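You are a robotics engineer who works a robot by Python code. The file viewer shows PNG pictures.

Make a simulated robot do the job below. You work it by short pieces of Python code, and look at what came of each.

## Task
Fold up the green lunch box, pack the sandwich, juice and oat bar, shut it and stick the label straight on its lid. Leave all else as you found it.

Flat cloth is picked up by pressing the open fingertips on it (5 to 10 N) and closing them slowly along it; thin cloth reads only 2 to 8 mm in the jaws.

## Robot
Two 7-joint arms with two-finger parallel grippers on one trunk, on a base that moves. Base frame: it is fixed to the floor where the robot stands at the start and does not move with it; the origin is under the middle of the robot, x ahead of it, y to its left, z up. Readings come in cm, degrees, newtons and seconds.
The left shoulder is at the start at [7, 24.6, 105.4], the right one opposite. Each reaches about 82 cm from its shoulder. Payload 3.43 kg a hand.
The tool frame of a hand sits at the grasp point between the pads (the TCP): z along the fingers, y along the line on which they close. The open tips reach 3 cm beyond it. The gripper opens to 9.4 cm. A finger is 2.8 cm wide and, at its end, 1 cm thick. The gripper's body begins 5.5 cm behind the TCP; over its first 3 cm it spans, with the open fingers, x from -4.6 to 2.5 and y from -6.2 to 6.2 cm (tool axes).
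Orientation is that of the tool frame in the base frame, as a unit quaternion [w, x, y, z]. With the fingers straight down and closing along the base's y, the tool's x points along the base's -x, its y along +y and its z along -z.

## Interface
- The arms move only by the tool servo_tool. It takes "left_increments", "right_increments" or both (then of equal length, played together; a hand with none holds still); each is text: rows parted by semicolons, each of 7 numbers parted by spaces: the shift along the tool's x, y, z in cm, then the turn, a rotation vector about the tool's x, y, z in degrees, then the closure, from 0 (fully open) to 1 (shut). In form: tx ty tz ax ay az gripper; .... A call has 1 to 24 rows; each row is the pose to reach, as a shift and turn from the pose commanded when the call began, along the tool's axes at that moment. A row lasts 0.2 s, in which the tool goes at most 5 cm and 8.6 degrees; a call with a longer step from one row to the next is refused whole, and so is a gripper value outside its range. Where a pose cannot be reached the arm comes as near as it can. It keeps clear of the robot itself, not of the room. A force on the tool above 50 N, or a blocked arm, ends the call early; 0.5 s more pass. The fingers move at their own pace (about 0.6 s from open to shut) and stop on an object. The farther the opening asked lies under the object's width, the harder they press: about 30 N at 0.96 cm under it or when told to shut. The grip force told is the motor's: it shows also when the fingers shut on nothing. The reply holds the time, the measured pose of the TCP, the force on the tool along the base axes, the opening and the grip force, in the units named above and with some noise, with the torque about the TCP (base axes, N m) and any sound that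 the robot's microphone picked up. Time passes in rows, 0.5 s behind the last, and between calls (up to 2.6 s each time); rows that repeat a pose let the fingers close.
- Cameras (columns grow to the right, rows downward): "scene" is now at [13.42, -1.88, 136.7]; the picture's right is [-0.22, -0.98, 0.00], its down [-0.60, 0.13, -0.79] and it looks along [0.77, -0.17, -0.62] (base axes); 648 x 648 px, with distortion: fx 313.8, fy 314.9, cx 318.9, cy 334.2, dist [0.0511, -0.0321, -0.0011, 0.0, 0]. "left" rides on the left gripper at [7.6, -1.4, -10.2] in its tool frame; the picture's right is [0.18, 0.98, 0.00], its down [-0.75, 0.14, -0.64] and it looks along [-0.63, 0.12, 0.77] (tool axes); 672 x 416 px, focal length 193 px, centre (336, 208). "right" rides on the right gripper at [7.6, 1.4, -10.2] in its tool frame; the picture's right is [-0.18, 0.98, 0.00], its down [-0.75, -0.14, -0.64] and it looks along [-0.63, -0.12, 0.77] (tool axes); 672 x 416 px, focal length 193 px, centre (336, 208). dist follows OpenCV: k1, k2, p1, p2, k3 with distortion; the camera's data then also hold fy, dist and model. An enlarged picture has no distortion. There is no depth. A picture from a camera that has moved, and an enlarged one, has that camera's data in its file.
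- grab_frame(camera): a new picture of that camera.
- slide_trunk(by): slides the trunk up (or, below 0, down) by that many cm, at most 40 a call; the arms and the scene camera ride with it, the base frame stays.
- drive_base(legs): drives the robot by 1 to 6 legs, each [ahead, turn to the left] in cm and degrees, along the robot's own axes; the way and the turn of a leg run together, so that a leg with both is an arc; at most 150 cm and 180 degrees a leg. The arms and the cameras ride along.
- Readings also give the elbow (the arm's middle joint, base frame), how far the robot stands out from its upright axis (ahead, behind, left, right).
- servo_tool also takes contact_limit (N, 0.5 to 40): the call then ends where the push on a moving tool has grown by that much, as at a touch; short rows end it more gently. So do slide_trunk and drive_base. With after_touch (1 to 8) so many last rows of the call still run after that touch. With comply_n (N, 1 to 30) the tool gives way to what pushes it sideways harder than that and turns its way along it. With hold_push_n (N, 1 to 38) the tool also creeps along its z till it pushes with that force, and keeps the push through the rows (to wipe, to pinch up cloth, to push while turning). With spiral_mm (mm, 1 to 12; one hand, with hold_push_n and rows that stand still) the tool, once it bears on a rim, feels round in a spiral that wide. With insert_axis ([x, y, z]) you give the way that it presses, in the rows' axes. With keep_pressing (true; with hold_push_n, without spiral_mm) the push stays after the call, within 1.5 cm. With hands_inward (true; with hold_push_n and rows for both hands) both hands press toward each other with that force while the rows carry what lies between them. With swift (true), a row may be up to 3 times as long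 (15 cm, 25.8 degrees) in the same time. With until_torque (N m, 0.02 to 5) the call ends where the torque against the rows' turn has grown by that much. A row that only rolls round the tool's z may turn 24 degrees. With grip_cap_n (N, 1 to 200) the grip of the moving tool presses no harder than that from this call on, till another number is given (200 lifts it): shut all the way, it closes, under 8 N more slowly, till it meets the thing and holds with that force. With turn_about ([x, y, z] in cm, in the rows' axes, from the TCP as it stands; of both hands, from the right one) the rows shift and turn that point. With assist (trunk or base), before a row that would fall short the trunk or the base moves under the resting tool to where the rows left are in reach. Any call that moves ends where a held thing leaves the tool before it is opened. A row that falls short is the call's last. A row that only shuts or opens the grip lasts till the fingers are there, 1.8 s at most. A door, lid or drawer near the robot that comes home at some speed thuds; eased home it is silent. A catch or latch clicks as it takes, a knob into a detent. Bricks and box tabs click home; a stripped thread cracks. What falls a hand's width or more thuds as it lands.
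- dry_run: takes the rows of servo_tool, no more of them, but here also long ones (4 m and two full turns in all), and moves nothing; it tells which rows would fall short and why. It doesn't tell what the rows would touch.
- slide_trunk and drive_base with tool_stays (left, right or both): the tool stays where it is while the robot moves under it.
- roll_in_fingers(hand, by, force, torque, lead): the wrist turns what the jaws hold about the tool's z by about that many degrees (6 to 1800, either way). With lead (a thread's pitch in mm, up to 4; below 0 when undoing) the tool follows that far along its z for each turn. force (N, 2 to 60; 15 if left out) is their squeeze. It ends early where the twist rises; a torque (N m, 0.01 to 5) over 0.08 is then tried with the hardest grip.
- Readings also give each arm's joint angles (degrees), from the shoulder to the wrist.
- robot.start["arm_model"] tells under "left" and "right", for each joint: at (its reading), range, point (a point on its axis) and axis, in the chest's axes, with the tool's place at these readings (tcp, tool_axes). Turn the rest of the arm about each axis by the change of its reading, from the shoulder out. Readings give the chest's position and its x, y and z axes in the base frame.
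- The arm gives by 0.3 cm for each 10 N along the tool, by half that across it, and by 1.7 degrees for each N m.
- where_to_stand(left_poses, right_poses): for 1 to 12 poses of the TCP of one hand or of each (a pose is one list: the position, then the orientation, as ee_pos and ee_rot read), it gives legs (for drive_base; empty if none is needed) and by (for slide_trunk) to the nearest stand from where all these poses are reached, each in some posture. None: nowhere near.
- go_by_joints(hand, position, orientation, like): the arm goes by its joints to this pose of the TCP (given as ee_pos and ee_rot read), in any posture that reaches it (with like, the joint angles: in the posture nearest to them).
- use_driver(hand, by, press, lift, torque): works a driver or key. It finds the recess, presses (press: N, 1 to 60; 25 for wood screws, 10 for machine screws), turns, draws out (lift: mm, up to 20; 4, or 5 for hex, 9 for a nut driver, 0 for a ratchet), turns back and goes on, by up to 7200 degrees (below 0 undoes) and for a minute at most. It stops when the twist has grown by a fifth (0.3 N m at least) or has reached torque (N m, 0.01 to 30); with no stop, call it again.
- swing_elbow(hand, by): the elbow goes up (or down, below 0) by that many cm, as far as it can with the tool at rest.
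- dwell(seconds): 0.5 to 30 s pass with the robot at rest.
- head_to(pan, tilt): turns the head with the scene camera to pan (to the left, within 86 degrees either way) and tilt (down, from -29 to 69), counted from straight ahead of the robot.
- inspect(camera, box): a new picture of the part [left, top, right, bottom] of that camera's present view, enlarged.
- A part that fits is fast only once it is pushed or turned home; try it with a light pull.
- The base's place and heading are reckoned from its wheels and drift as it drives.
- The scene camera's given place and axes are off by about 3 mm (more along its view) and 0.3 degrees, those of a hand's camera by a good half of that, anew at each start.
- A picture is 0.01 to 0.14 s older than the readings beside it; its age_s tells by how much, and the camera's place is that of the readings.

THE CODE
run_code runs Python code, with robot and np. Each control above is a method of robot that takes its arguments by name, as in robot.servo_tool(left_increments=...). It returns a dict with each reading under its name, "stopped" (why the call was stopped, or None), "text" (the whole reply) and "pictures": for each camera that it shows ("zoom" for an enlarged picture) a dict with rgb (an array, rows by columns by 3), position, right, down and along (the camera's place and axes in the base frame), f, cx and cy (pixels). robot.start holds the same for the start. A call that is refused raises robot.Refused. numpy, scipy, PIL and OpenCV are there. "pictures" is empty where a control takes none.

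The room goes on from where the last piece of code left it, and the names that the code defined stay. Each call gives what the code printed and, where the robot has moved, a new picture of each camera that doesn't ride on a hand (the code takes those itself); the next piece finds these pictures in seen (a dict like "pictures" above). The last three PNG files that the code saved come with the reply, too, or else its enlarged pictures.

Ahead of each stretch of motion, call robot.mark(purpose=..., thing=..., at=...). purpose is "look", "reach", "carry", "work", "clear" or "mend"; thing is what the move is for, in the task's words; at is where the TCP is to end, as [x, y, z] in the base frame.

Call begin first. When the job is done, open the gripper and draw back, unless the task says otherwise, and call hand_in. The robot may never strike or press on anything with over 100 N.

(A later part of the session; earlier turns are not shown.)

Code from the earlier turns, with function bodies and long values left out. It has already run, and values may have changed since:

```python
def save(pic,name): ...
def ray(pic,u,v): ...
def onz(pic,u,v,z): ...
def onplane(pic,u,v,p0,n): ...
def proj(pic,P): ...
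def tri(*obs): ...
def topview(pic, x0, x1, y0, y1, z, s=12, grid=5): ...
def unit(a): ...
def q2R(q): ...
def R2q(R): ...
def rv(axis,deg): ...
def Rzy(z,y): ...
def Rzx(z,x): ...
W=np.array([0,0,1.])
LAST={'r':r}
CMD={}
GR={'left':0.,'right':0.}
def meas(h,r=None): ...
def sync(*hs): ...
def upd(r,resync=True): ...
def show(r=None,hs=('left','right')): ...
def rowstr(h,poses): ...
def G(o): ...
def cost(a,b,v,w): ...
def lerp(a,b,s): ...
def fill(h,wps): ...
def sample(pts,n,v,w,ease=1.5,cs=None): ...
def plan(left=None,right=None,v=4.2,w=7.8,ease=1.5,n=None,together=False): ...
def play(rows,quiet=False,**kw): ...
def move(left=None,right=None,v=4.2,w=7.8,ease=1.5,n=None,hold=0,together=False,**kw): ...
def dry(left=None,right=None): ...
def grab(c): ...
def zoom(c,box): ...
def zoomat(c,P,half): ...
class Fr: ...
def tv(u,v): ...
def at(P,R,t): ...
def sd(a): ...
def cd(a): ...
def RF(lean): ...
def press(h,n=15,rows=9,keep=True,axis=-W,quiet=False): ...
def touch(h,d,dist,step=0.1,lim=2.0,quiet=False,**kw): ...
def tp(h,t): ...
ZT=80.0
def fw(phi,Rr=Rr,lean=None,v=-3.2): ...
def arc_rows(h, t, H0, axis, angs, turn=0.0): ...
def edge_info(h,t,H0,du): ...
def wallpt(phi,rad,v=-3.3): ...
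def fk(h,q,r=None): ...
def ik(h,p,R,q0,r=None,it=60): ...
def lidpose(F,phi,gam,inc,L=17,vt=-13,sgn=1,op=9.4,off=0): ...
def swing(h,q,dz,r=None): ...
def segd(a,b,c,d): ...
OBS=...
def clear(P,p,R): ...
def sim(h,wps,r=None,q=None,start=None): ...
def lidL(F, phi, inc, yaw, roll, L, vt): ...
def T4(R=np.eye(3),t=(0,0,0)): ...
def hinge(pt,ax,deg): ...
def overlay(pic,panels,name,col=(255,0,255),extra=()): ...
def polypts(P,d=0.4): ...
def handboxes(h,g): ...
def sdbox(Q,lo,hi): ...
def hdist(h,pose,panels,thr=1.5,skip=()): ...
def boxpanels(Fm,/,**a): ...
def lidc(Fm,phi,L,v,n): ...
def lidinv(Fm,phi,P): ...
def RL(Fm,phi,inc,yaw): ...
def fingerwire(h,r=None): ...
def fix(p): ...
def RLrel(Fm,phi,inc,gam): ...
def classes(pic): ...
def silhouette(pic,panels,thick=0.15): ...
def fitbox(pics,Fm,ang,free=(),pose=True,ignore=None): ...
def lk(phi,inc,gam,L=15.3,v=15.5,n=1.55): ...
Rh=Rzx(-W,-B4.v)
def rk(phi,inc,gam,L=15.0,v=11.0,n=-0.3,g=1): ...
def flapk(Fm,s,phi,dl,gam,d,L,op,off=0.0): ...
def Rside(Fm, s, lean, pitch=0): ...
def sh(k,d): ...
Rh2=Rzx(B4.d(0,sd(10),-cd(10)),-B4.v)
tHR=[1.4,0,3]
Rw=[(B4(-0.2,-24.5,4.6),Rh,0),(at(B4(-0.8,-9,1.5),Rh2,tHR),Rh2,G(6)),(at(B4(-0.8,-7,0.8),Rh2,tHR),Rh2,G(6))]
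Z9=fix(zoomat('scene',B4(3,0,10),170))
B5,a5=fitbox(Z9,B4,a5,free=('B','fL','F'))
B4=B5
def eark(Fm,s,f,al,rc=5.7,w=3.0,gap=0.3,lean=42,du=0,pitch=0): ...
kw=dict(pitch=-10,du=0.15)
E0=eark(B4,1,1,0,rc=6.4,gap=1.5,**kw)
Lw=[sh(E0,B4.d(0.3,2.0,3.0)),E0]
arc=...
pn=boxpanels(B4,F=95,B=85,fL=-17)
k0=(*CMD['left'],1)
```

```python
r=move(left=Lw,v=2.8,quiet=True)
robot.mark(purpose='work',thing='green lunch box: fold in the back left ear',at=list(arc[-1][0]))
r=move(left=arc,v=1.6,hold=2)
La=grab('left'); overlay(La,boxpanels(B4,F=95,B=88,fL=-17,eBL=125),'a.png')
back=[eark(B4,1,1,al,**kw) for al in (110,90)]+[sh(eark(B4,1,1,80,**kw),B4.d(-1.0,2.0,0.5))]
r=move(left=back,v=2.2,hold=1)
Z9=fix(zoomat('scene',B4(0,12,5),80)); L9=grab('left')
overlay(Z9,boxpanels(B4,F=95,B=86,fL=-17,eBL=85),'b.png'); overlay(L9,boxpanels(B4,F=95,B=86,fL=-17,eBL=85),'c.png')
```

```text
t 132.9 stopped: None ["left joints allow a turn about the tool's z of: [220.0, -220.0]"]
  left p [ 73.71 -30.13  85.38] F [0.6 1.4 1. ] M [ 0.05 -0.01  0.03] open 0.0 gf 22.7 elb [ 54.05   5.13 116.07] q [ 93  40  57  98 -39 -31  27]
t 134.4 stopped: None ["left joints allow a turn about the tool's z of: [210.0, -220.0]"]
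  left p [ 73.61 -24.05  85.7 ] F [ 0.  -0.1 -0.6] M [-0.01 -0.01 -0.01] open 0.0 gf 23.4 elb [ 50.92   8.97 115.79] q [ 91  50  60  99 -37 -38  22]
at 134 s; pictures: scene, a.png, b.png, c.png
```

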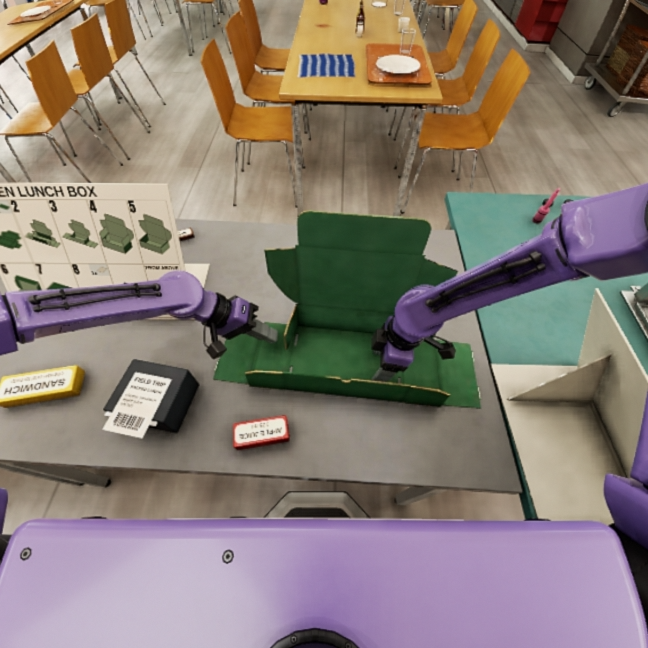

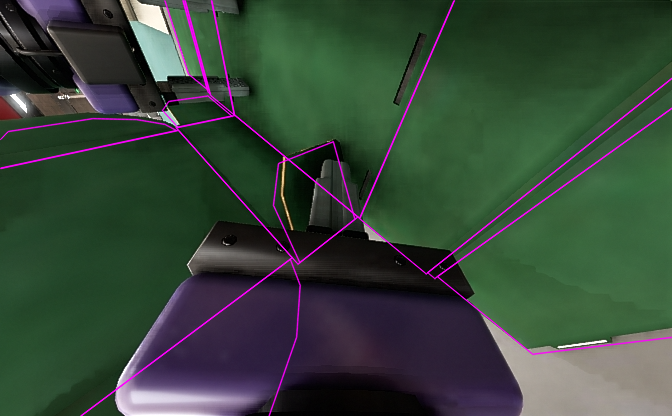

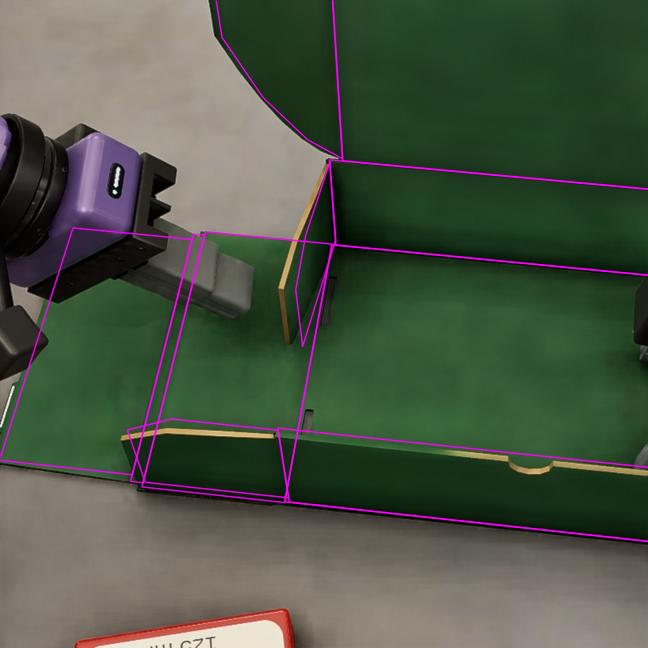

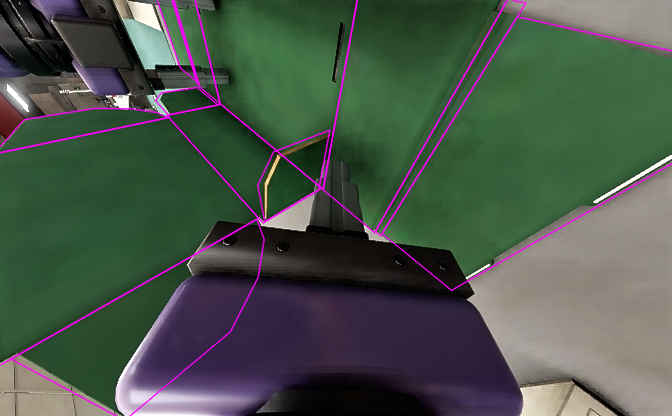

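```python
OBS['disp1']=(np.array([63.3,-9.7,87.]),np.array([52.8,-7.8,87.])); OBS['disp2']=(np.array([63.3,-9.7,87.]),np.array([65.6,2.4,87.]))
sync('left')
kw=dict(lean=28,w=3.4,du=0.15)
E0=eark(B4,1,-1,0,rc=6.3,gap=1.3,**kw)
Lw=[sh(eark(B4,1,-1,0,rc=6.0,gap=1.3,lean=34),B4.d(7.0,0,6.3)),sh(E0,B4.d(1.5,0.6,6.6)),sh(E0,B4.d(-0.2,0.5,5.0)),E0]
AL=[(5,6.2),(20,5.9),(40,5.7),(60,5.7),(80,5.7),(100,5.7),(115,5.7),(128,5.7)]
arc=[eark(B4,1,-1,al,rc=rc,**kw) for al,rc in AL]
pn=boxpanels(B4,F=95,B=87,fL=-17,eBL=80); k0=(*CMD['left'],1)
for a,b in zip([k0]+Lw,Lw): print([hdist('left',lerp(a,b,s),pn,thr=0.9) for s in (0.25,0.5,0.75,1)])
for (al,_),k in zip(AL,arc): print(al,hdist('left',k,boxpanels(B4,F=93,B=87,fL=-17,eBL=80,eFL=al),thr=1.2,skip=('eFL',)))
```

```text
[[], [], [], []]
[[], [], [], []]
[[], [], [], []]
[[], [], [], []]
5 []
20 []
40 []
60 []
80 []
100 []
115 []
128 []
at 134 s; pictures: none, as the robot has not moved
```

```python
robot.mark(purpose='reach',thing='green lunch box: front left ear',at=list(E0[0]))
r=move(left=Lw,v=3.0,quiet=True)
robot.mark(purpose='work',thing='green lunch box: fold in the front left ear',at=list(arc[-1][0]))
r=move(left=arc,v=1.7,hold=1)
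tO=[0,4.7,3]; Rw3=Rside(B4,1,3)
back=[eark(B4,1,-1,al,**kw) for al in (110,90)]+[sh(eark(B4,1,-1,80,**kw),B4.d(1.0,2.5,0.3))]
pre=(at(B4(0,30.0,1.6),Rw3,tO),Rw3,0)
robot.mark(purpose='reach',thing='green lunch box: left side wall',at=list(pre[0]))
mid=(at(B4(-0.3,22,3.2),Rside(B4,1,12),[0,0,3]),Rside(B4,1,12),0.7)
r=move(left=back+[mid,pre],v=2.6,hold=2)
Z9=fix(zoomat('scene',B4(0,12,5),90)); L9=grab('left')
pn=boxpanels(B4,F=93,B=86,fL=-17,eBL=80,eFL=83); overlay(Z9,pn,'a.png'); overlay(L9,pn,'b.png')
Lz=zoomat('left',B4(0,29.3,0),50); overlay(Lz,fingerwire('left'),'c.png')
print(B4.inv(tp('left',tO)))
```

```text
t 139.4 stopped: None ["left joints allow a turn about the tool's z of: [240.0, -210.0]"]
  left p [ 68.16 -30.23  86.09] F [0.5 2.6 0.2] M [ 0.09 -0.01 -0.05] open 0.0 gf 23.0 elb [ 55.02   3.06 120.61] q [104  35  51 107 -53 -40  54]
t 142.2 stopped: None ["left joints allow a turn about the tool's z of: [240.0, -190.0]"]
  left p [ 71.94 -17.22  84.91] F [-1.1  0.   0.5] M [ 0.02  0.01 -0.05] open 9.37 gf 0.0 elb [ 54.11   3.16 124.33] q [113  34  39 103 -58 -57  61]
[-0.27 29.98  1.68]
at 142 s; pictures: scene, a.png, b.png, c.png
```

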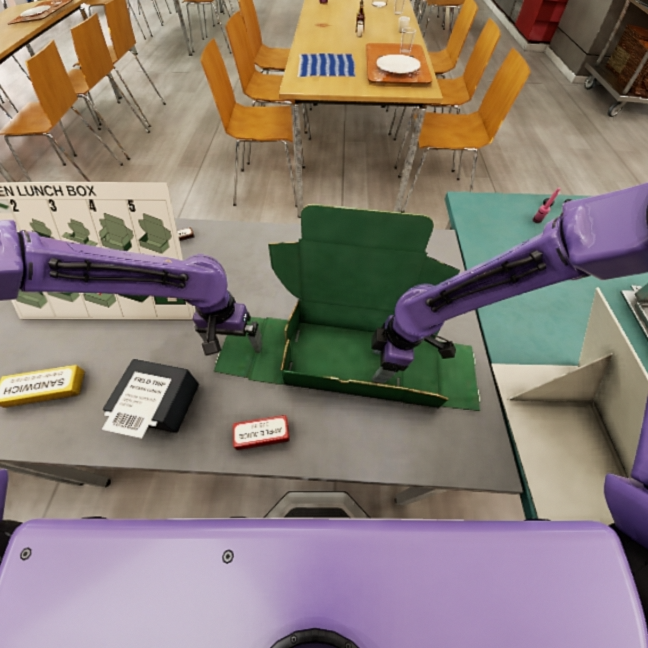

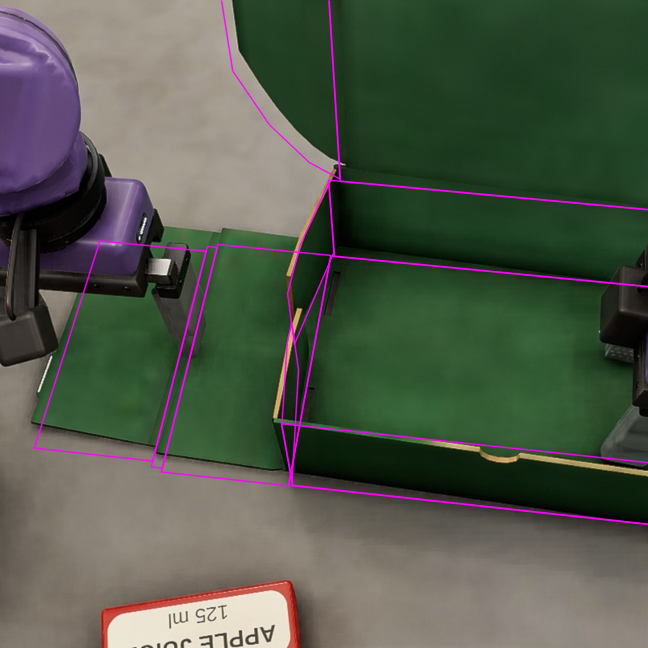

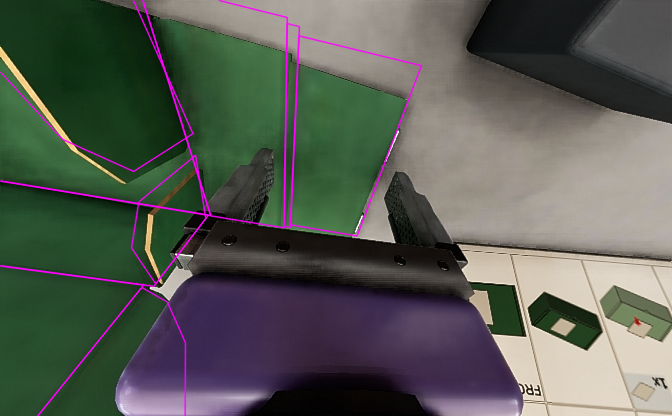

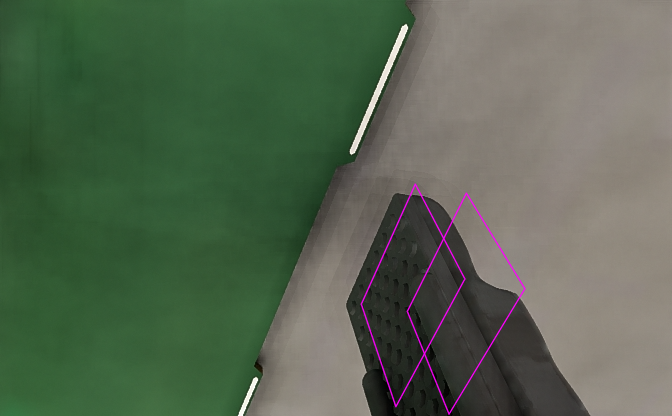

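```python
Z9=fix(zoomat('scene',B4(3,0,10),170)); B5,a5=fitbox(Z9,B4,dict(F=93,B=86,fL=-17,eBL=80,eFL=85),free=('B','F','fL'))
overlay(Z9,boxpanels(B5,**a5),'a.png'); overlay(L9,boxpanels(B5,**a5),'b.png')
for q_ in [(338,168),(258,357),(413,18)]: print(B5.inv(onz(Lz,*q_,80.3)))
print(B5.inv(tp('left',tO)))
```

```text
fit [ 70.4  -42.58] -7.55 {'F': 100.8, 'B': 84.5, 'fL': -16.4, 'eBL': 80.0, 'eFL': 85.0} 4215 11817
[-2.71 28.78  0.3 ]
[ 2.43 28.77  0.3 ]
[-5.76 28.99  0.3 ]
[-1.98 29.88  1.68]
at 142 s; pictures: a.png, b.png
```

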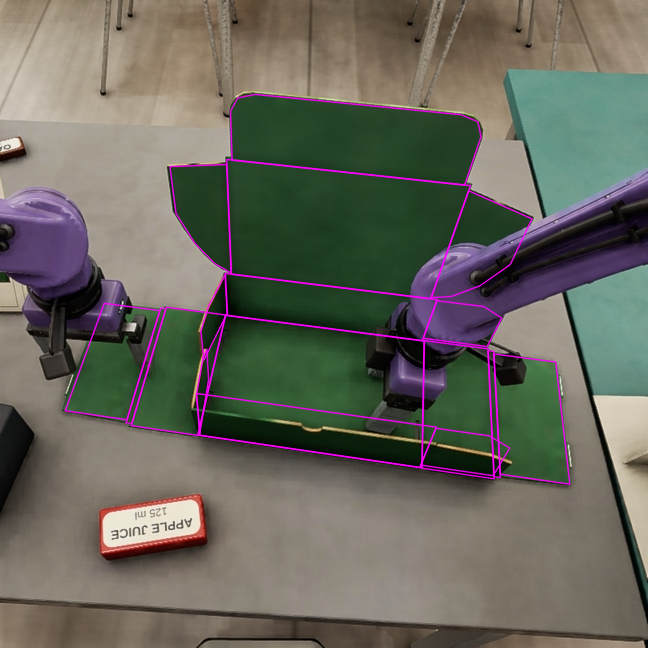

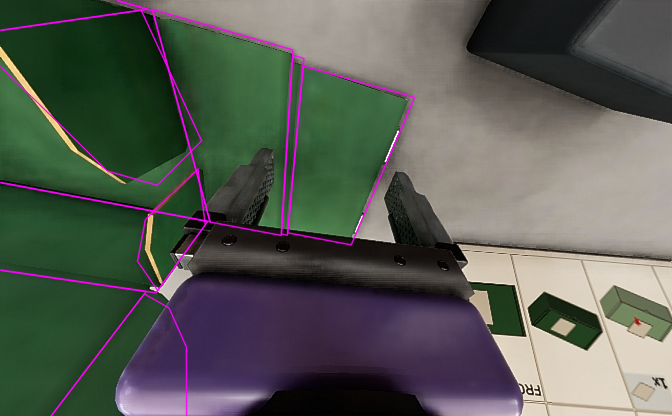

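```python
B4=B5; sync('left'); Rw3=Rside(B4,1,2.6)
r=move(left=[(at(B4(-0.1,29.5,0.35),Rw3,tO),Rw3,0)],v=1.2,quiet=True)
r=touch('left',-W,0.7,step=0.08,lim=2.0); print(B4.inv(tp('left',tO)))
p,R=CMD['left']; HL=B4(-0.1,12.85,0.15)
robot.mark(purpose='work',thing='green lunch box: fold up the left side wall',at=list(B4(0,16.3,17)))
r=play({'left':[(p,R,0)]*7},hold_push_n=5,insert_axis=[float(x) for x in R.T@(-B4.v)],keep_pressing=True); print(B4.inv(tp('left',tO)))
p,R=CMD['left']
r=play({'left':arc_rows('left',tO,HL,B4.u,[0.6,2,4.5,8,12,16,20,23,24,24])},hold_push_n=5,insert_axis=[float(x) for x in R.T@B4.d(0,-cd(8),-sd(8))],keep_pressing=True); edge_info('left',tO,HL,B4.v)
Z9=fix(zoomat('scene',B4(0,16,5),90)); L9=grab('left')
pn=boxpanels(B4,F=91,B=86,fL=-17,eBL=82,eFL=85,wL=24); overlay(Z9,pn,'a.png'); overlay(L9,pn,'b.png')
```

```text
t 145.0 stopped: stopped in row 6 (left hand): the force on the tool changed by as much as was asked; the commanded pose now lies on the row's line, as far along as the tool got ["left joints allow a turn about the tool's z of: [240.0, -190.0]", "stopped in row 6 (left hand): the force on the tool changed by as much as was asked; the commanded pose now lies on the row's line, as far along as the tool got"]
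  left p [ 73.69 -17.84  83.23] F [0.  0.7 0.5] M [ 0.06 -0.04  0.  ] open 9.37 gf 0.1 elb [ 55.4    1.94 122.62] q [108  32  41  97 -57 -57  58]
[-0.02 29.5  -0.  ]
t 146.6 stopped: None ["left joints allow a turn about the tool's z of: [240.0, -190.0]"]
  left p [ 73.51 -18.26  83.2 ] F [-0.3  3.4  0.8] M [0.14 0.01 0.03] open 9.38 gf 0.6 elb [ 55.52   1.39 122.79] q [109  31  41  97 -57 -57  59]
[-0.14 29.08  0.  ]
t 149.0 stopped: None ["left joints allow a turn about the tool's z of: [250.0, -180.0]"]
  left p [ 73.32 -19.75  89.81] F [-0.3  0.5 -0.1] M [ 0.01  0.01 -0.01] open 9.37 gf 0.2 elb [ 54.07   1.65 126.64] q [118  31  42 101 -49 -63  60]
phi 23.6 R 16.06 radial 0.4 tang 0.3 moment 0.04
at 149 s; pictures: scene, a.png, b.png
```

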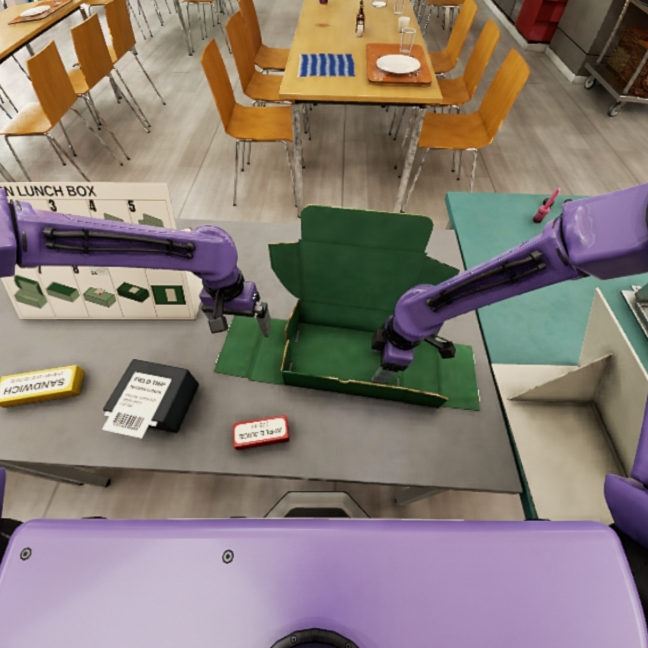

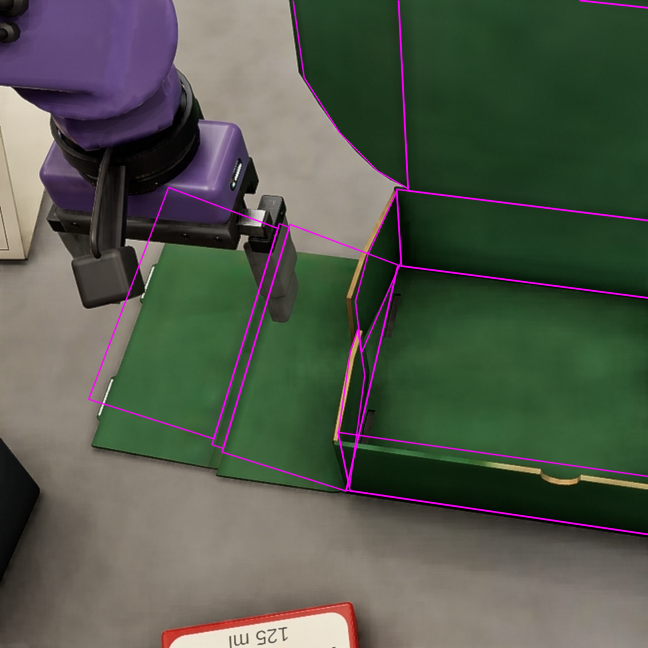

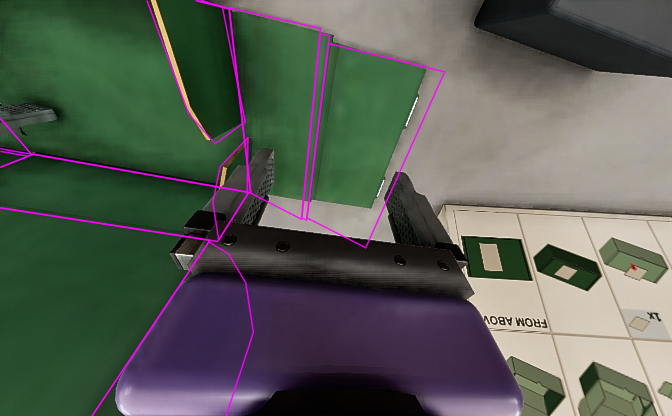

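```python
B5,a5=fitbox([Z9],B4,dict(F=91,B=86,fL=-17,eBL=82,eFL=85,wL=2,iL=2),free=('wL','iL'))
pn=boxpanels(B5,**a5); overlay(Z9,pn,'a.png'); overlay(L9,boxpanels(B4,F=91,B=86,fL=-17,eBL=82,eFL=85),'b.png')
Lz=zoom('left',[290,30,500,220]); save(Lz,'c.png')
```

```text
fit [ 70.39 -42.49] -7.5 {'F': 91.0, 'B': 86.0, 'fL': -17.0, 'eBL': 82.0, 'eFL': 85.0, 'wL': -2.8, 'iL': 11.4} 4721 5538
at 149 s; pictures: a.png, b.png, c.png
```

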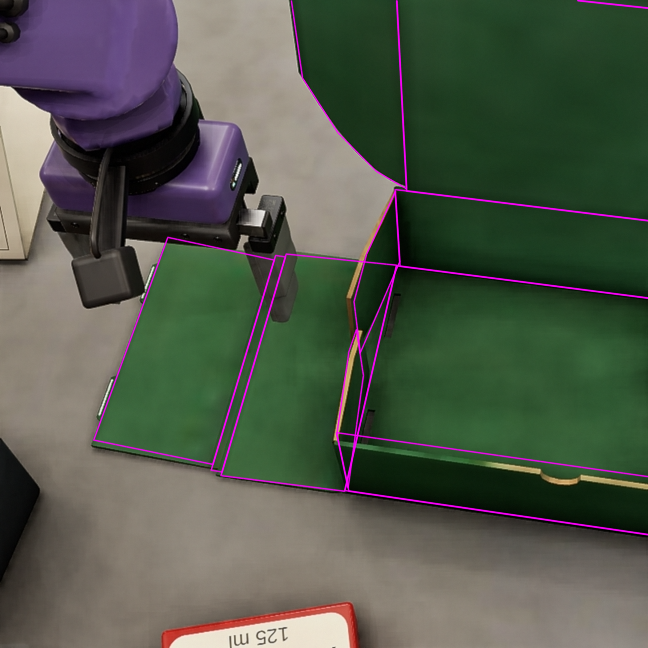

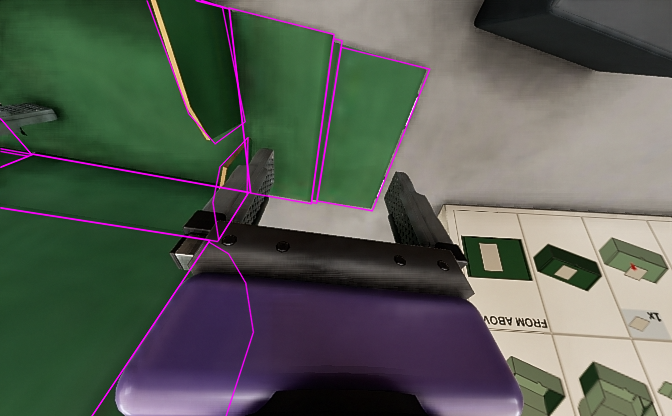

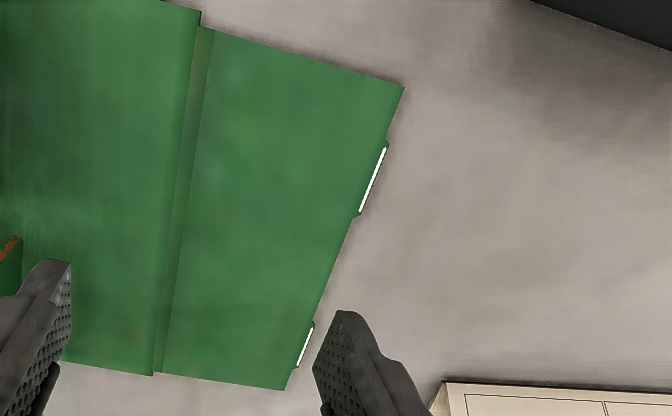

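```python
sync('left')
robot.mark(purpose='mend',thing='green lunch box: left side wall',at=list(at(B4(-0.1,29.1,0),Rw3,tO)))
r=move(left=[(at(B4(-0.1,29.6,1.6),Rw3,tO),Rw3,0),(at(B4(-0.1,29.45,0.35),Rw3,tO),Rw3,0)],v=2.5,quiet=True)
e=B4.inv(tp('left',tO)); print(e); p,R=CMD['left']
p1=p+W*(-0.03-e[2])+B4.v*(29.2-e[1]); axL=[float(x) for x in R.T@(-B4.v)]
r=play({'left':[(p1,R,0)]},quiet=True); print(B4.inv(tp('left',tO)))
r=play({'left':[(p1,R,0)]*7},hold_push_n=8,insert_axis=axL,keep_pressing=True); e=B4.inv(tp('left',tO)); print(e)
p,R=CMD['left']
r=play({'left':[(p+W*h_-B4.v*b_,R,0) for h_,b_ in [(0.15,0.02),(0.5,0.06),(1.0,0.15),(1.5,0.26),(1.5,0.26),(1.5,0.26)]]},hold_push_n=8,insert_axis=axL,keep_pressing=True); edge_info('left',tO,HL,B4.v)
L9=grab('left'); overlay(L9,boxpanels(B4,F=91,B=86,fL=-17,eBL=82,eFL=85,wL=3,iL=6),'a.png'); save(zoomat('left',tp('left',tO),40),'b.png')
```

```text
[ 0.1  29.68  0.45]
[ 0.03 29.14  0.08]
t 152.8 stopped: None ["left joints allow a turn about the tool's z of: [240.0, -190.0]"]
  left p [ 73.6  -18.19  83.14] F [1.3 8.1 2. ] M [ 0.4  -0.02 -0.06] open 9.38 gf 0.7 elb [ 55.74   1.06 123.57] q [110  29  39  97 -56 -55  58]
[-0.04 29.19 -0.02]
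t 154.1 stopped: None ["left joints allow a turn about the tool's z of: [240.0, -180.0]"]
  left p [ 73.62 -18.44  84.54] F [-0.1  7.3  0.4] M [ 0.27 -0.09  0.07] open 9.38 gf 0.5 elb [ 55.2    0.86 124.39] q [112  30  39  98 -55 -56  58]
phi 4.3 R 16.14 radial 7.2 tang 0.1 moment 0.02
at 154 s; pictures: scene, a.png, b.png
```

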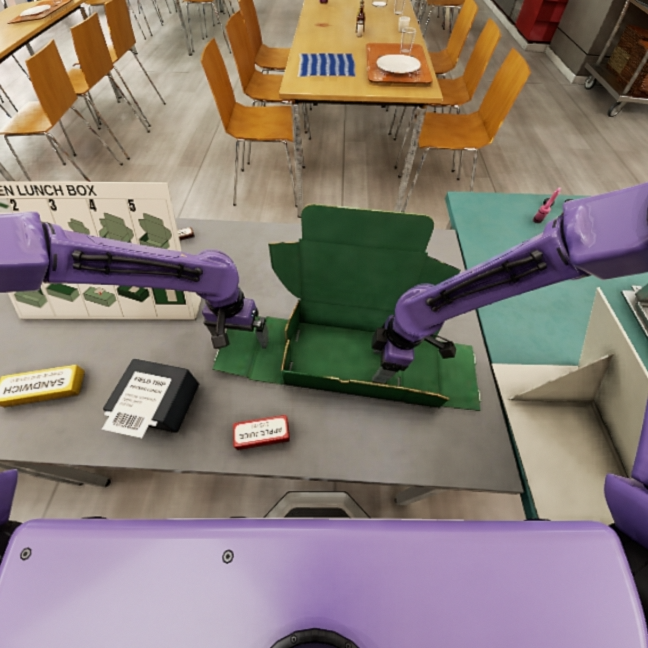

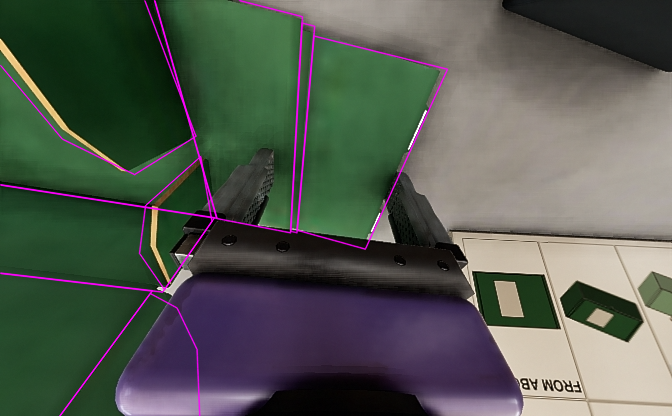

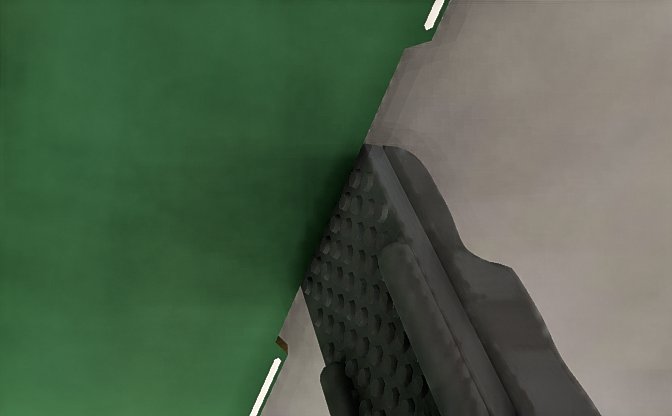

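```python
def spiral_rows(h,t,H0,du,steps):
    # steps: (added angle, taken off the radius)
    p,R=CMD[h]; c=p+R@np.asarray(t,float)-H0; a=c@du; z=c[2]; rest=c-a*du-z*W; ph=np.degrees(np.arctan2(z,a)); r0=np.hypot(a,z)
    return [(at(H0+rest+(r0-dr)*(du*cd(ph+da)+W*sd(ph+da)),R,t),R,GR[h]) for da,dr in steps]
def lift_seg(h,t,H0,du,steps,axang,n=7):
    R=CMD[h][1]
    r=play({h:spiral_rows(h,t,H0,du,steps)},hold_push_n=n,insert_axis=[float(x) for x in R.T@(-du*cd(axang)-W*sd(axang))],keep_pressing=True,quiet=True)
    print(r[h+'_force'],end=' '); edge_info(h,t,H0,du); return np.linalg.norm(r[h+'_force'])
robot.mark(purpose='work',thing='green lunch box: fold up the left side wall',at=list(B4(0,16.3,17)))
f=lift_seg('left',tO,HL,B4.v,[(1.5,0.04),(4,0.12),(7,0.22),(10,0.3),(11,0.33),(11,0.33),(11,0.33)],5)
save(zoomat('left',tp('left',tO),40),'a.png')
if f>2.5:
    f=lift_seg('left',tO,HL,B4.v,[(2,0.03),(6,0.08),(10,0.13),(14,0.17),(16,0.2),(16,0.2),(16,0.2)],15,n=6)
L9=grab('left'); save(L9,'b.png'); Z9=fix(zoomat('scene',B4(0,16,5),90)); save(Z9,'c.png')
```

```text
[1.2, 4.1, 0.5] phi 15.5 R 15.97 radial 4.2 tang 0.6 moment 0.10
[-0.1, 0.5, -0.5] phi 32.3 R 15.58 radial 0.1 tang 0.7 moment 0.11
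at 157 s; pictures: scene, a.png, b.png, c.png
```

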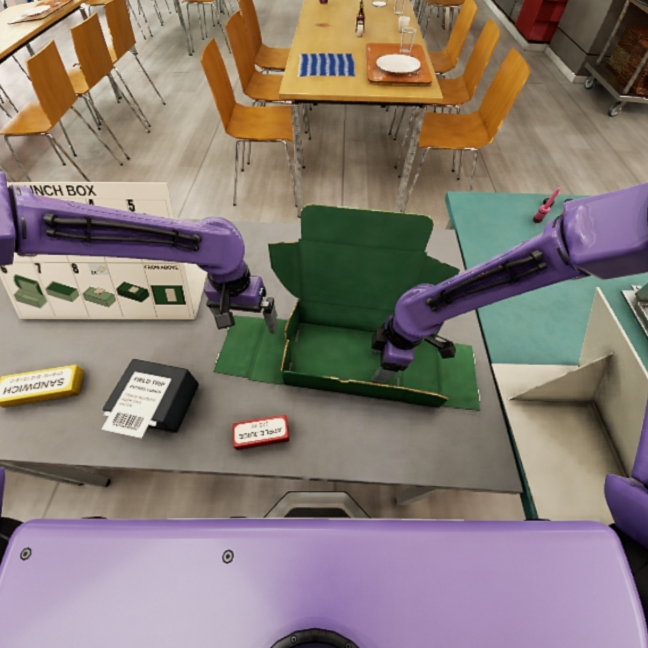

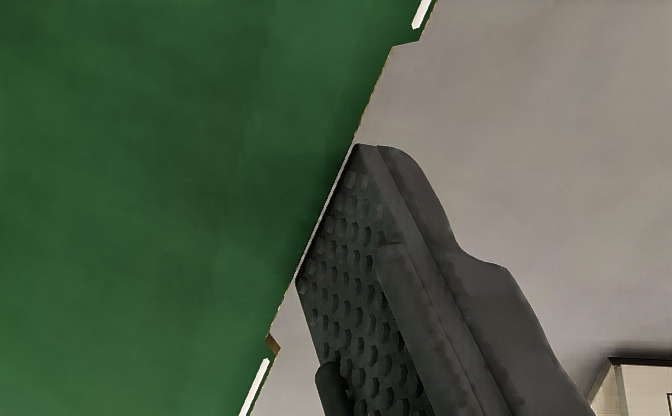

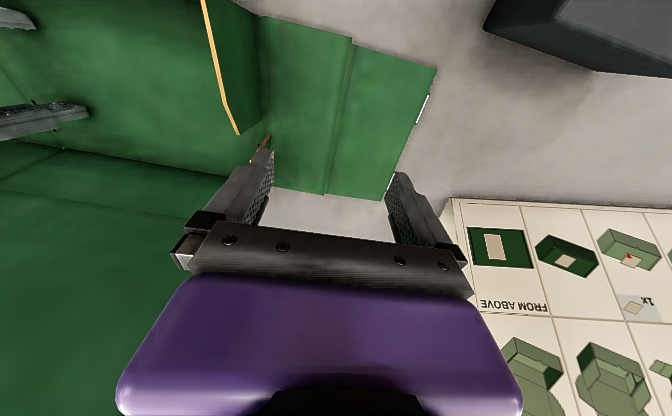

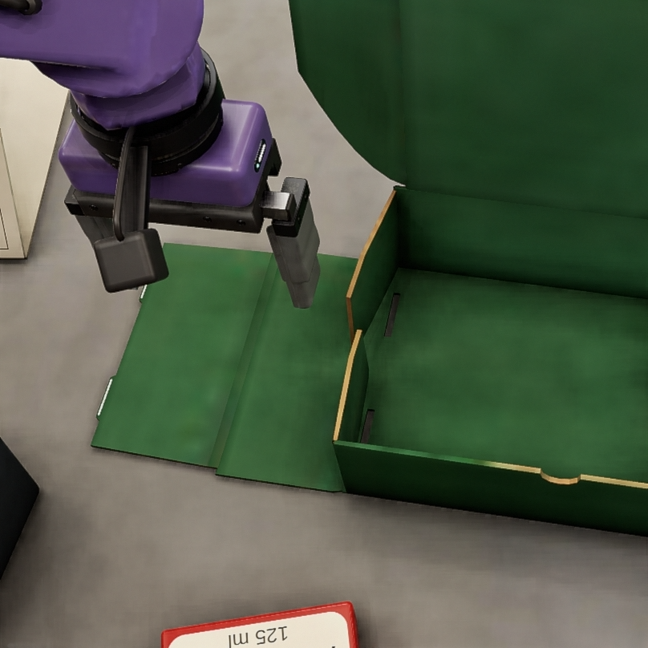

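```python
sync('left'); tC=[0,4.72,2.83]
for ln,ph in [(20,3),(40,6),(55,10)]:
    R_=Rside(B4,1,ln); k=(at(B4(-0.1,12.85+16.1*cd(ph),0.15+16.1*sd(ph)),R_,tC),R_,0)
    q,e,P=ik('left',k[0],k[1],LAST['r']['left_joint angles']); print(ln,hdist('left',k,boxpanels(B4,wL=ph),thr=1.5),P[3],P[5],clear(P,k[0],k[1]),e)
robot.mark(purpose='mend',thing='green lunch box: left side wall',at=list(at(B4(-0.1,29.1,0),Rw3,tO)))
r=move(left=[(at(B4(-0.1,29.5,2.2),Rw3,tO),Rw3,0),(at(B4(-0.1,29.3,0.35),Rw3,tO),Rw3,0)],v=2.8,quiet=True)
e=B4.inv(tp('left',tO)); print(e); p,R=CMD['left']
p1=p+W*(-0.1-e[2])+B4.v*(29.25-e[1]); axL=[float(x) for x in R.T@(-B4.v)]
r=play({'left':[(p1,R,0)]},quiet=True); print(B4.inv(tp('left',tO)),r['left_force'])
r=play({'left':[(p1,R,0)]*7},hold_push_n=8,insert_axis=axL,keep_pressing=True); e=B4.inv(tp('left',tO)); print(e)
p,R=CMD['left']; c=p+R@np.array(tC)
seq=[(0.15,0.02,0),(0.5,0.05,0),(0.9,0.1,2),(1.2,0.15,7),(1.4,0.18,13),(1.55,0.21,19),(1.7,0.24,25),(1.8,0.26,31),(1.9,0.28,37),(2.0,0.3,42),(2.0,0.3,45),(2.0,0.3,45),(2.0,0.3,45)]
rows=[]
for h_,b_,ln in seq:
    R_=rv(B4.u,-ln)@R; rows.append((at(c+W*h_-B4.v*b_,R_,tC),R_,0))
print(B4.inv(rows[-1][0]),rows[-1][1][:,2])
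r=play({'left':rows},hold_push_n=8,insert_axis=axL,keep_pressing=True); edge_info('left',tC,HL,B4.v)
L9=grab('left'); save(L9,'a.png'); save(zoomat('left',tp('left',tO),40),'b.png'); save(fix(zoomat('scene',B4(0,26,3),50)),'c.png')
```

```text
20 [(-0.11, 'f+', 'iL'), (0.48, 'f+', 'table')] [ 52.17   6.64 121.06] [ 74.5  -10.88 103.12] (np.float64(9.1), 'cam', 'disp1') 0.0004658309416167595
40 [(-0.09, 'f+', 'iL'), (1.04, 'f+', 'table')] [ 49.11  10.12 117.22] [ 75.46  -3.63 101.59] (np.float64(8.6), 'cam', 'disp2') 0.0010994426649485946
55 [(-0.06, 'f+', 'iL')] [ 48.05  10.91 114.92] [76.07  0.94 99.33] (np.float64(8.0), 'cam', 'disp2') 0.00027465798528984644
[-0.18 29.19  0.33]
[-0.19 29.39  0.06] [-1.6, 0.2, 2.6]
t 161.3 stopped: None ["left joints allow a turn about the tool's z of: [240.0, -190.0]"]
  left p [ 73.29 -18.37  83.13] F [0.9 6.8 3.2] M [0.38 0.01 0.01] open 9.41 gf 0.5 elb [ 55.97   0.27 124.18] q [111  28  37  97 -55 -53  57]
[-0.29 28.97 -0.03]
[-0.32 27.54  7.52] [-0.1  -0.72 -0.68]
t 164.1 stopped: None ["left joints allow a turn about the tool's z of: [200.0, -200.0]"]
  left p [ 73.71 -15.5   87.97] F [-1.2 13.   2.6] M [ 0.76 -0.13  0.  ] open 9.41 gf 1.1 elb [ 48.43  10.59 117.  ] q [ 94  56  58  89 -16 -64  10]
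phi 8.9 R 15.86 radial 13.0 tang -0.6 moment -0.09
at 164 s; pictures: scene, a.png, b.png, c.png
```

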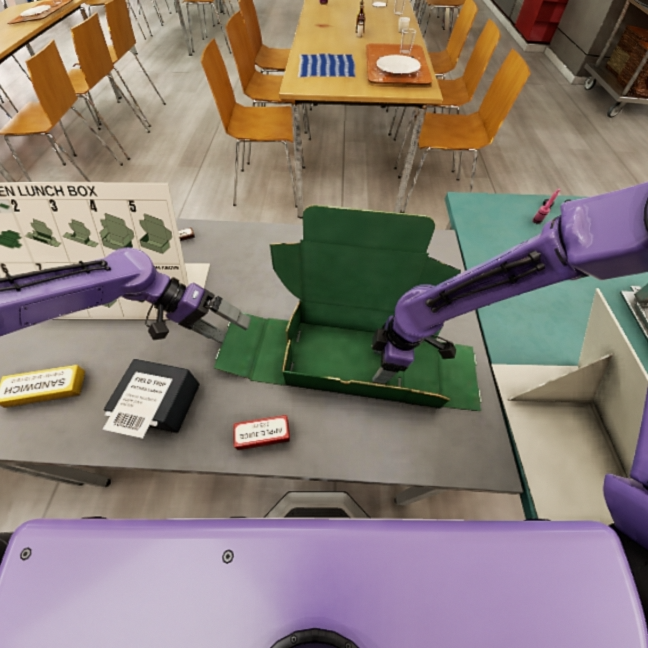

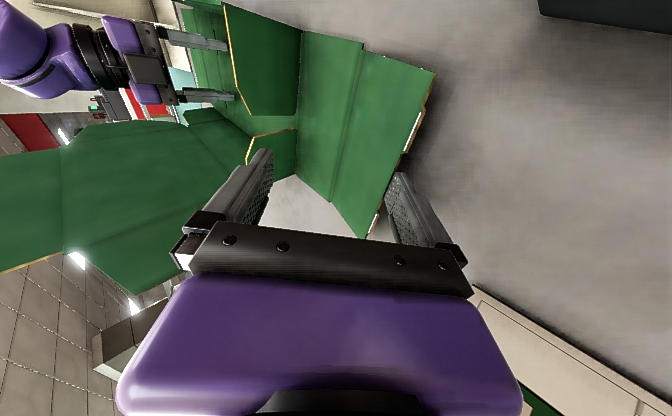

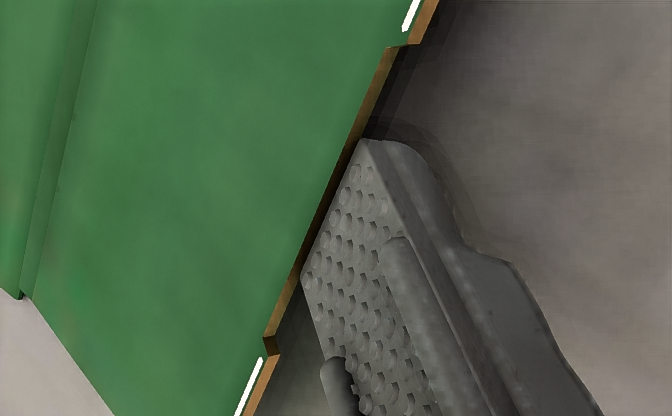

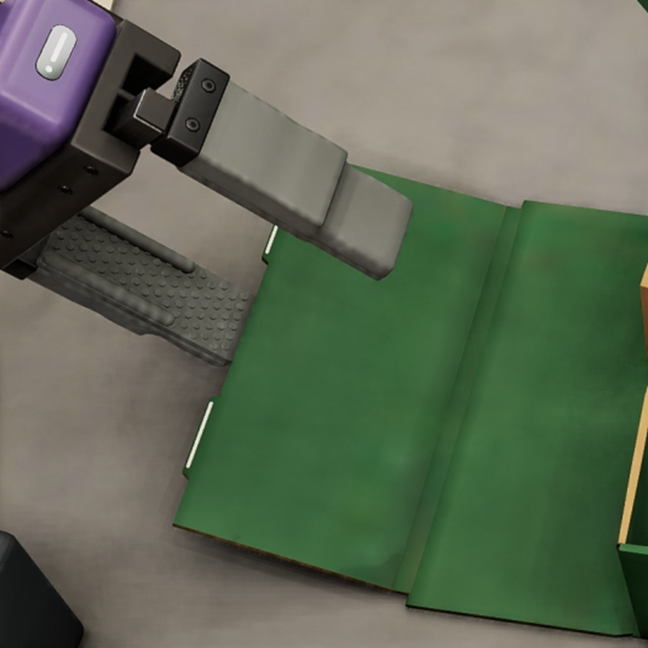

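```python
def spiral2(h,t,H0,du,steps,ax):
    p,R=CMD[h]; c=p+R@np.asarray(t,float)-H0; a=c@du; z=c[2]; rest=c-a*du-z*W; ph=np.degrees(np.arctan2(z,a)); r0=np.hypot(a,z); out=[]
    for da,dr,ln in steps:
        R_=rv(ax,ln)@R; out.append((at(H0+rest+(r0-dr)*(du*cd(ph+da)+W*sd(ph+da)),R_,t),R_,GR[h]))
    return out
r=play({'left':spiral2('left',tC,HL,B4.v,[(0.6,0,3),(1.8,0.0,7),(3.2,0.02,11),(4.5,0.05,14),(5,0.07,15),(5,0.07,15),(5,0.07,15)],-B4.u)}); edge_info('left',tC,HL,B4.v)
L9=grab('left'); save(L9,'a.png'); save(zoomat('left',tp('left',tO),40),'b.png'); save(fix(zoomat('scene',B4(0,26,3),50)),'c.png')
```

```text
t 165.6 stopped: None ["left joints allow a turn about the tool's z of: [190.0, -200.0]"]
  left p [ 73.89 -14.41  89.37] F [0.6 9.7 3.1] M [ 0.57 -0.06  0.01] open 9.41 gf 0.0 elb [ 48.08  11.01 114.4 ] q [ 86  57  65  82   3 -75   1]
phi 13.7 R 15.72 radial 10.2 tang -0.7 moment -0.11
at 166 s; pictures: scene, a.png, b.png, c.png
```

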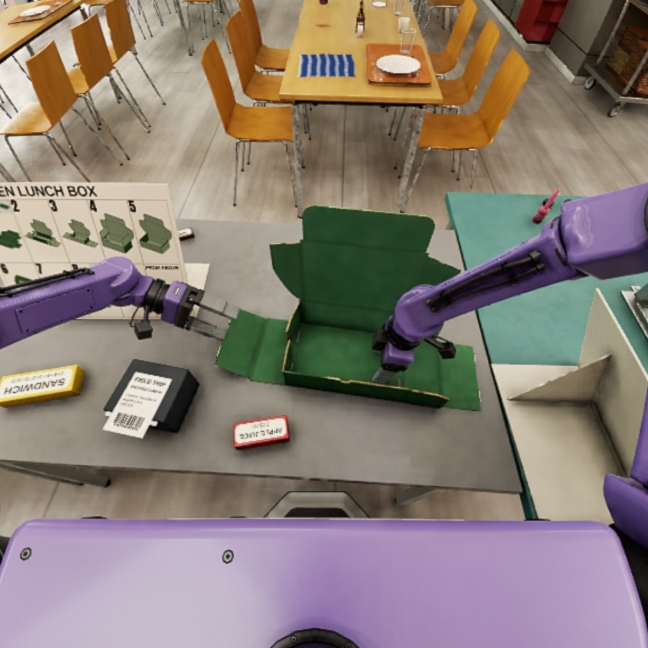

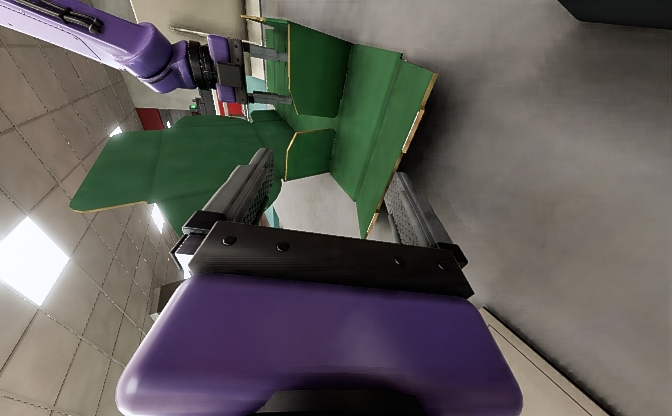

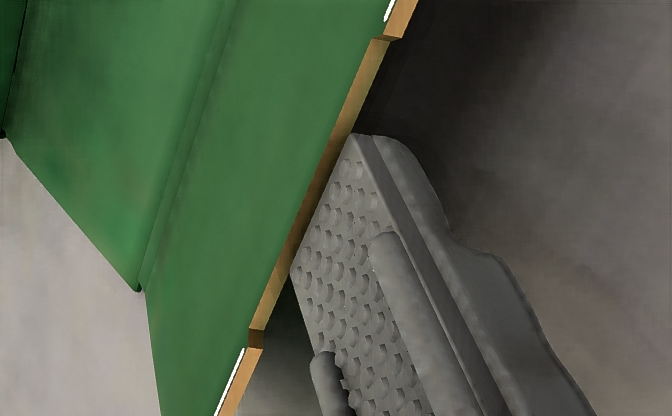

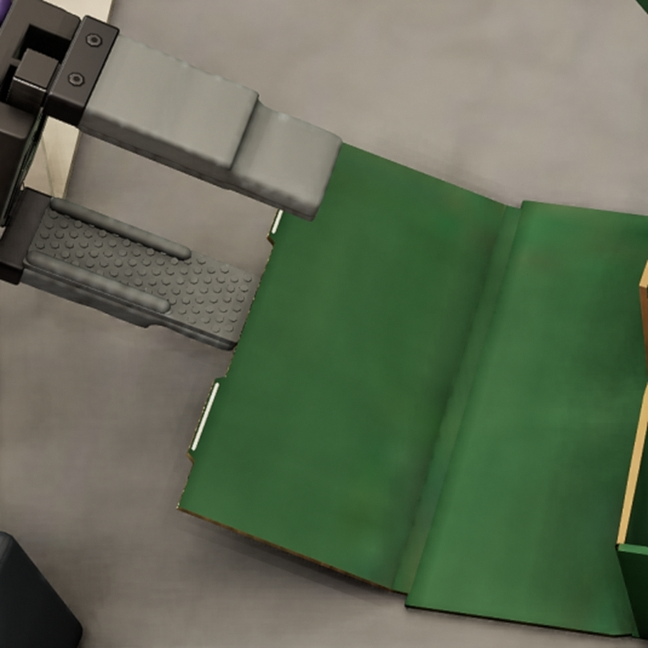

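```python
def rimxy(ps): return np.array([0.7*cd(0.35*ps)+7.6*cd(ps),0.7*sd(0.35*ps)+7.6*sd(ps)])
def rim_rows(h,du,ps0,pss,bias=0.0):
    p,R=CMD[h]; out=[]
    for ps in pss:
        d=rimxy(ps)-rimxy(ps0)-bias*(ps-ps0)/30*np.array([cd(ps),sd(ps)]); out.append((p+du*d[0]+W*d[1],R,GR[h]))
    return out
def rim_seg(h,du,ps0,pss,axang,n=7,bias=0.05):
    R=CMD[h][1]
    r=play({h:rim_rows(h,du,ps0,pss,bias)},hold_push_n=n,insert_axis=[float(x) for x in R.T@(-du*cd(axang)-W*sd(axang))],keep_pressing=True,quiet=True)
    F=np.array(r[h+'_force']); print(F@du,F[2],B4.inv(tp(h,tC))); return np.linalg.norm(F)
sync('left')
f=rim_seg('left',B4.v,28,[31,37,44,51,56,57,57],38)
save(zoomat('left',tp('left',tO),40),'a.png')
if f>2.2:
    f=rim_seg('left',B4.v,57,[60,66,73,80,86,88,88],65,n=6)
L9=grab('left'); save(L9,'b.png'); save(fix(zoomat('scene',B4(0,22,3),60)),'c.png')
```

```text
3.555670969301754 2.6 [-0.07 25.26  7.08]
1.8619852397545182 1.2 [-0.18 21.18  8.29]
at 169 s; pictures: scene, a.png, b.png, c.png
```

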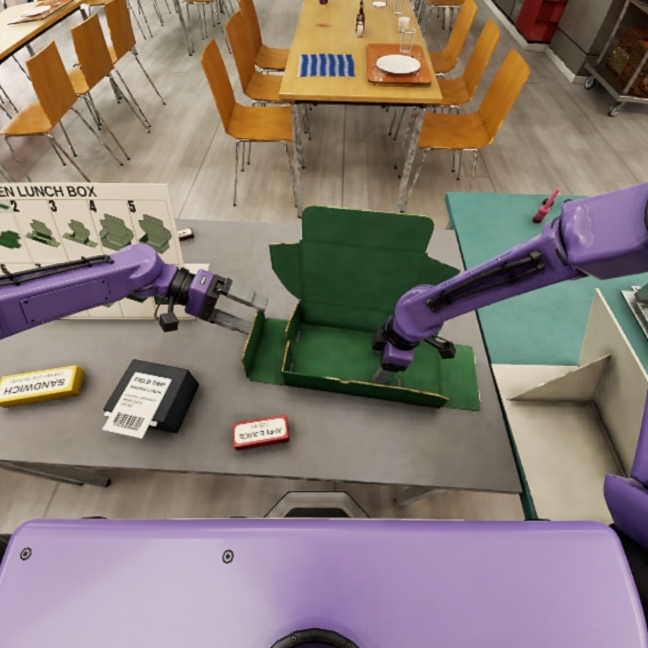

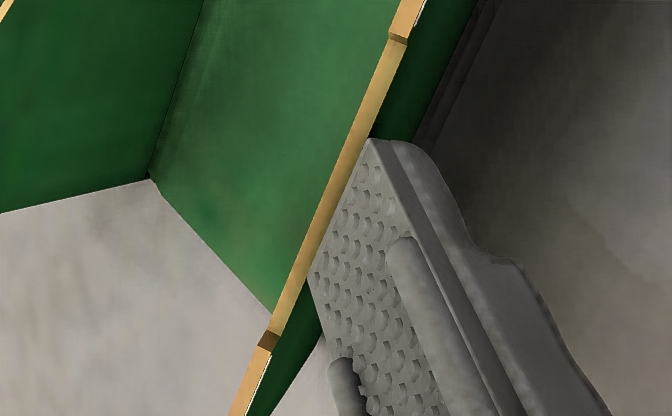

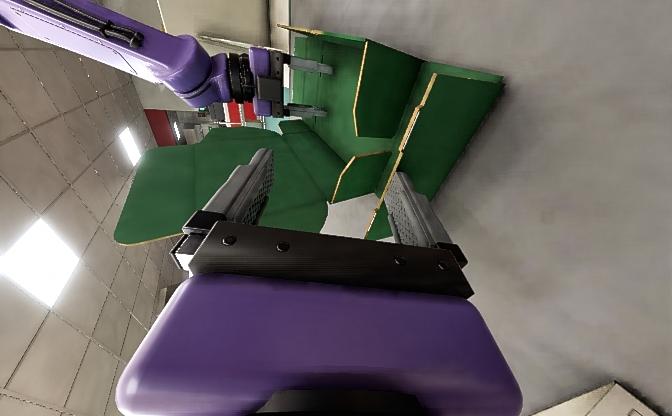

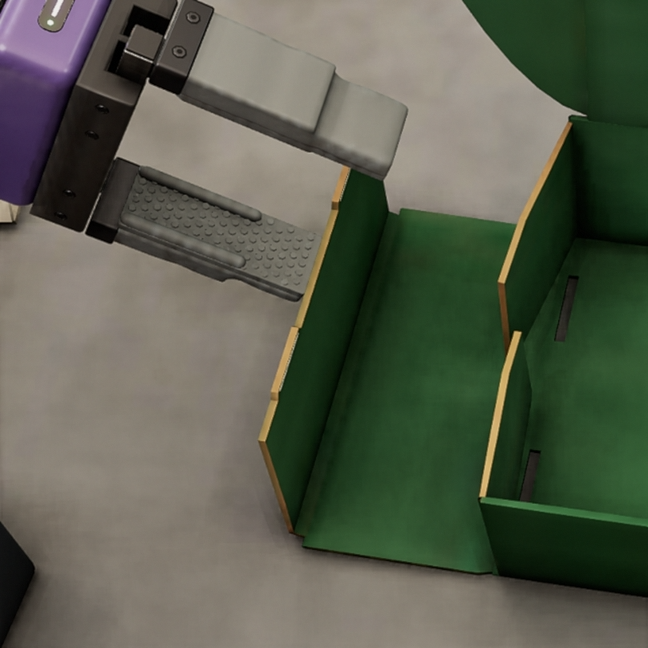

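```python
sync('left')
rows=rim_rows('left',B4.v,91,[96,105,115,123,129,130,130],bias=0.5)
r=play({'left':rows}); print(B4.inv(tp('left',tC)))
R60=Rside(B4,1,60)
Lw=[(at(B4(0,20.5,7.4),R60,tO),R60,0),(at(B4(0,25.5,7.0),R60,tO),R60,0),(at(B4(0,29.3,5.0),R60,tO),R60,0.05),(at(B4(0,30.0,3.6),R60,[0,0,3]),R60,1)]
for k in Lw:
    q,e,P=ik('left',k[0],k[1],LAST['r']['left_joint angles']); print(hdist('left',k,{},thr=2.5),P[3],P[5],clear(P,k[0],k[1]),e)
```

```text
t 170.7 stopped: None ["left joints allow a turn about the tool's z of: [210.0, -200.0]"]
  left p [ 72.28 -25.66  91.69] F [ 0.6 -0.5  2.3] M [-0.02 -0.05  0.02] open 9.34 gf 0.1 elb [ 50.35   9.13 114.97] q [ 89  51  64  94  -1 -57   3]
[-0.35 16.68  6.2 ]
[] [ 49.11   9.89 116.58] [ 75.29  -5.7  102.47] (np.float64(11.9), 'cam', 'disp1') 0.001837417201916776
[] [ 47.83  10.9  116.27] [ 75.94  -0.74 102.07] (np.float64(11.3), 'cam', 'disp2') 0.0007280048848345727
[] [ 47.6   11.02 115.31] [ 76.44   3.02 100.07] (np.float64(9.3), 'cam', 'disp2') 0.009369042957835895
[(2.48, 'body', 'table')] [ 48.74   9.79 112.59] [76.84  6.05 94.6 ] (np.float64(4.5), 'cam', 'disp2') 0.002861710631319916
at 171 s; pictures: scene
```

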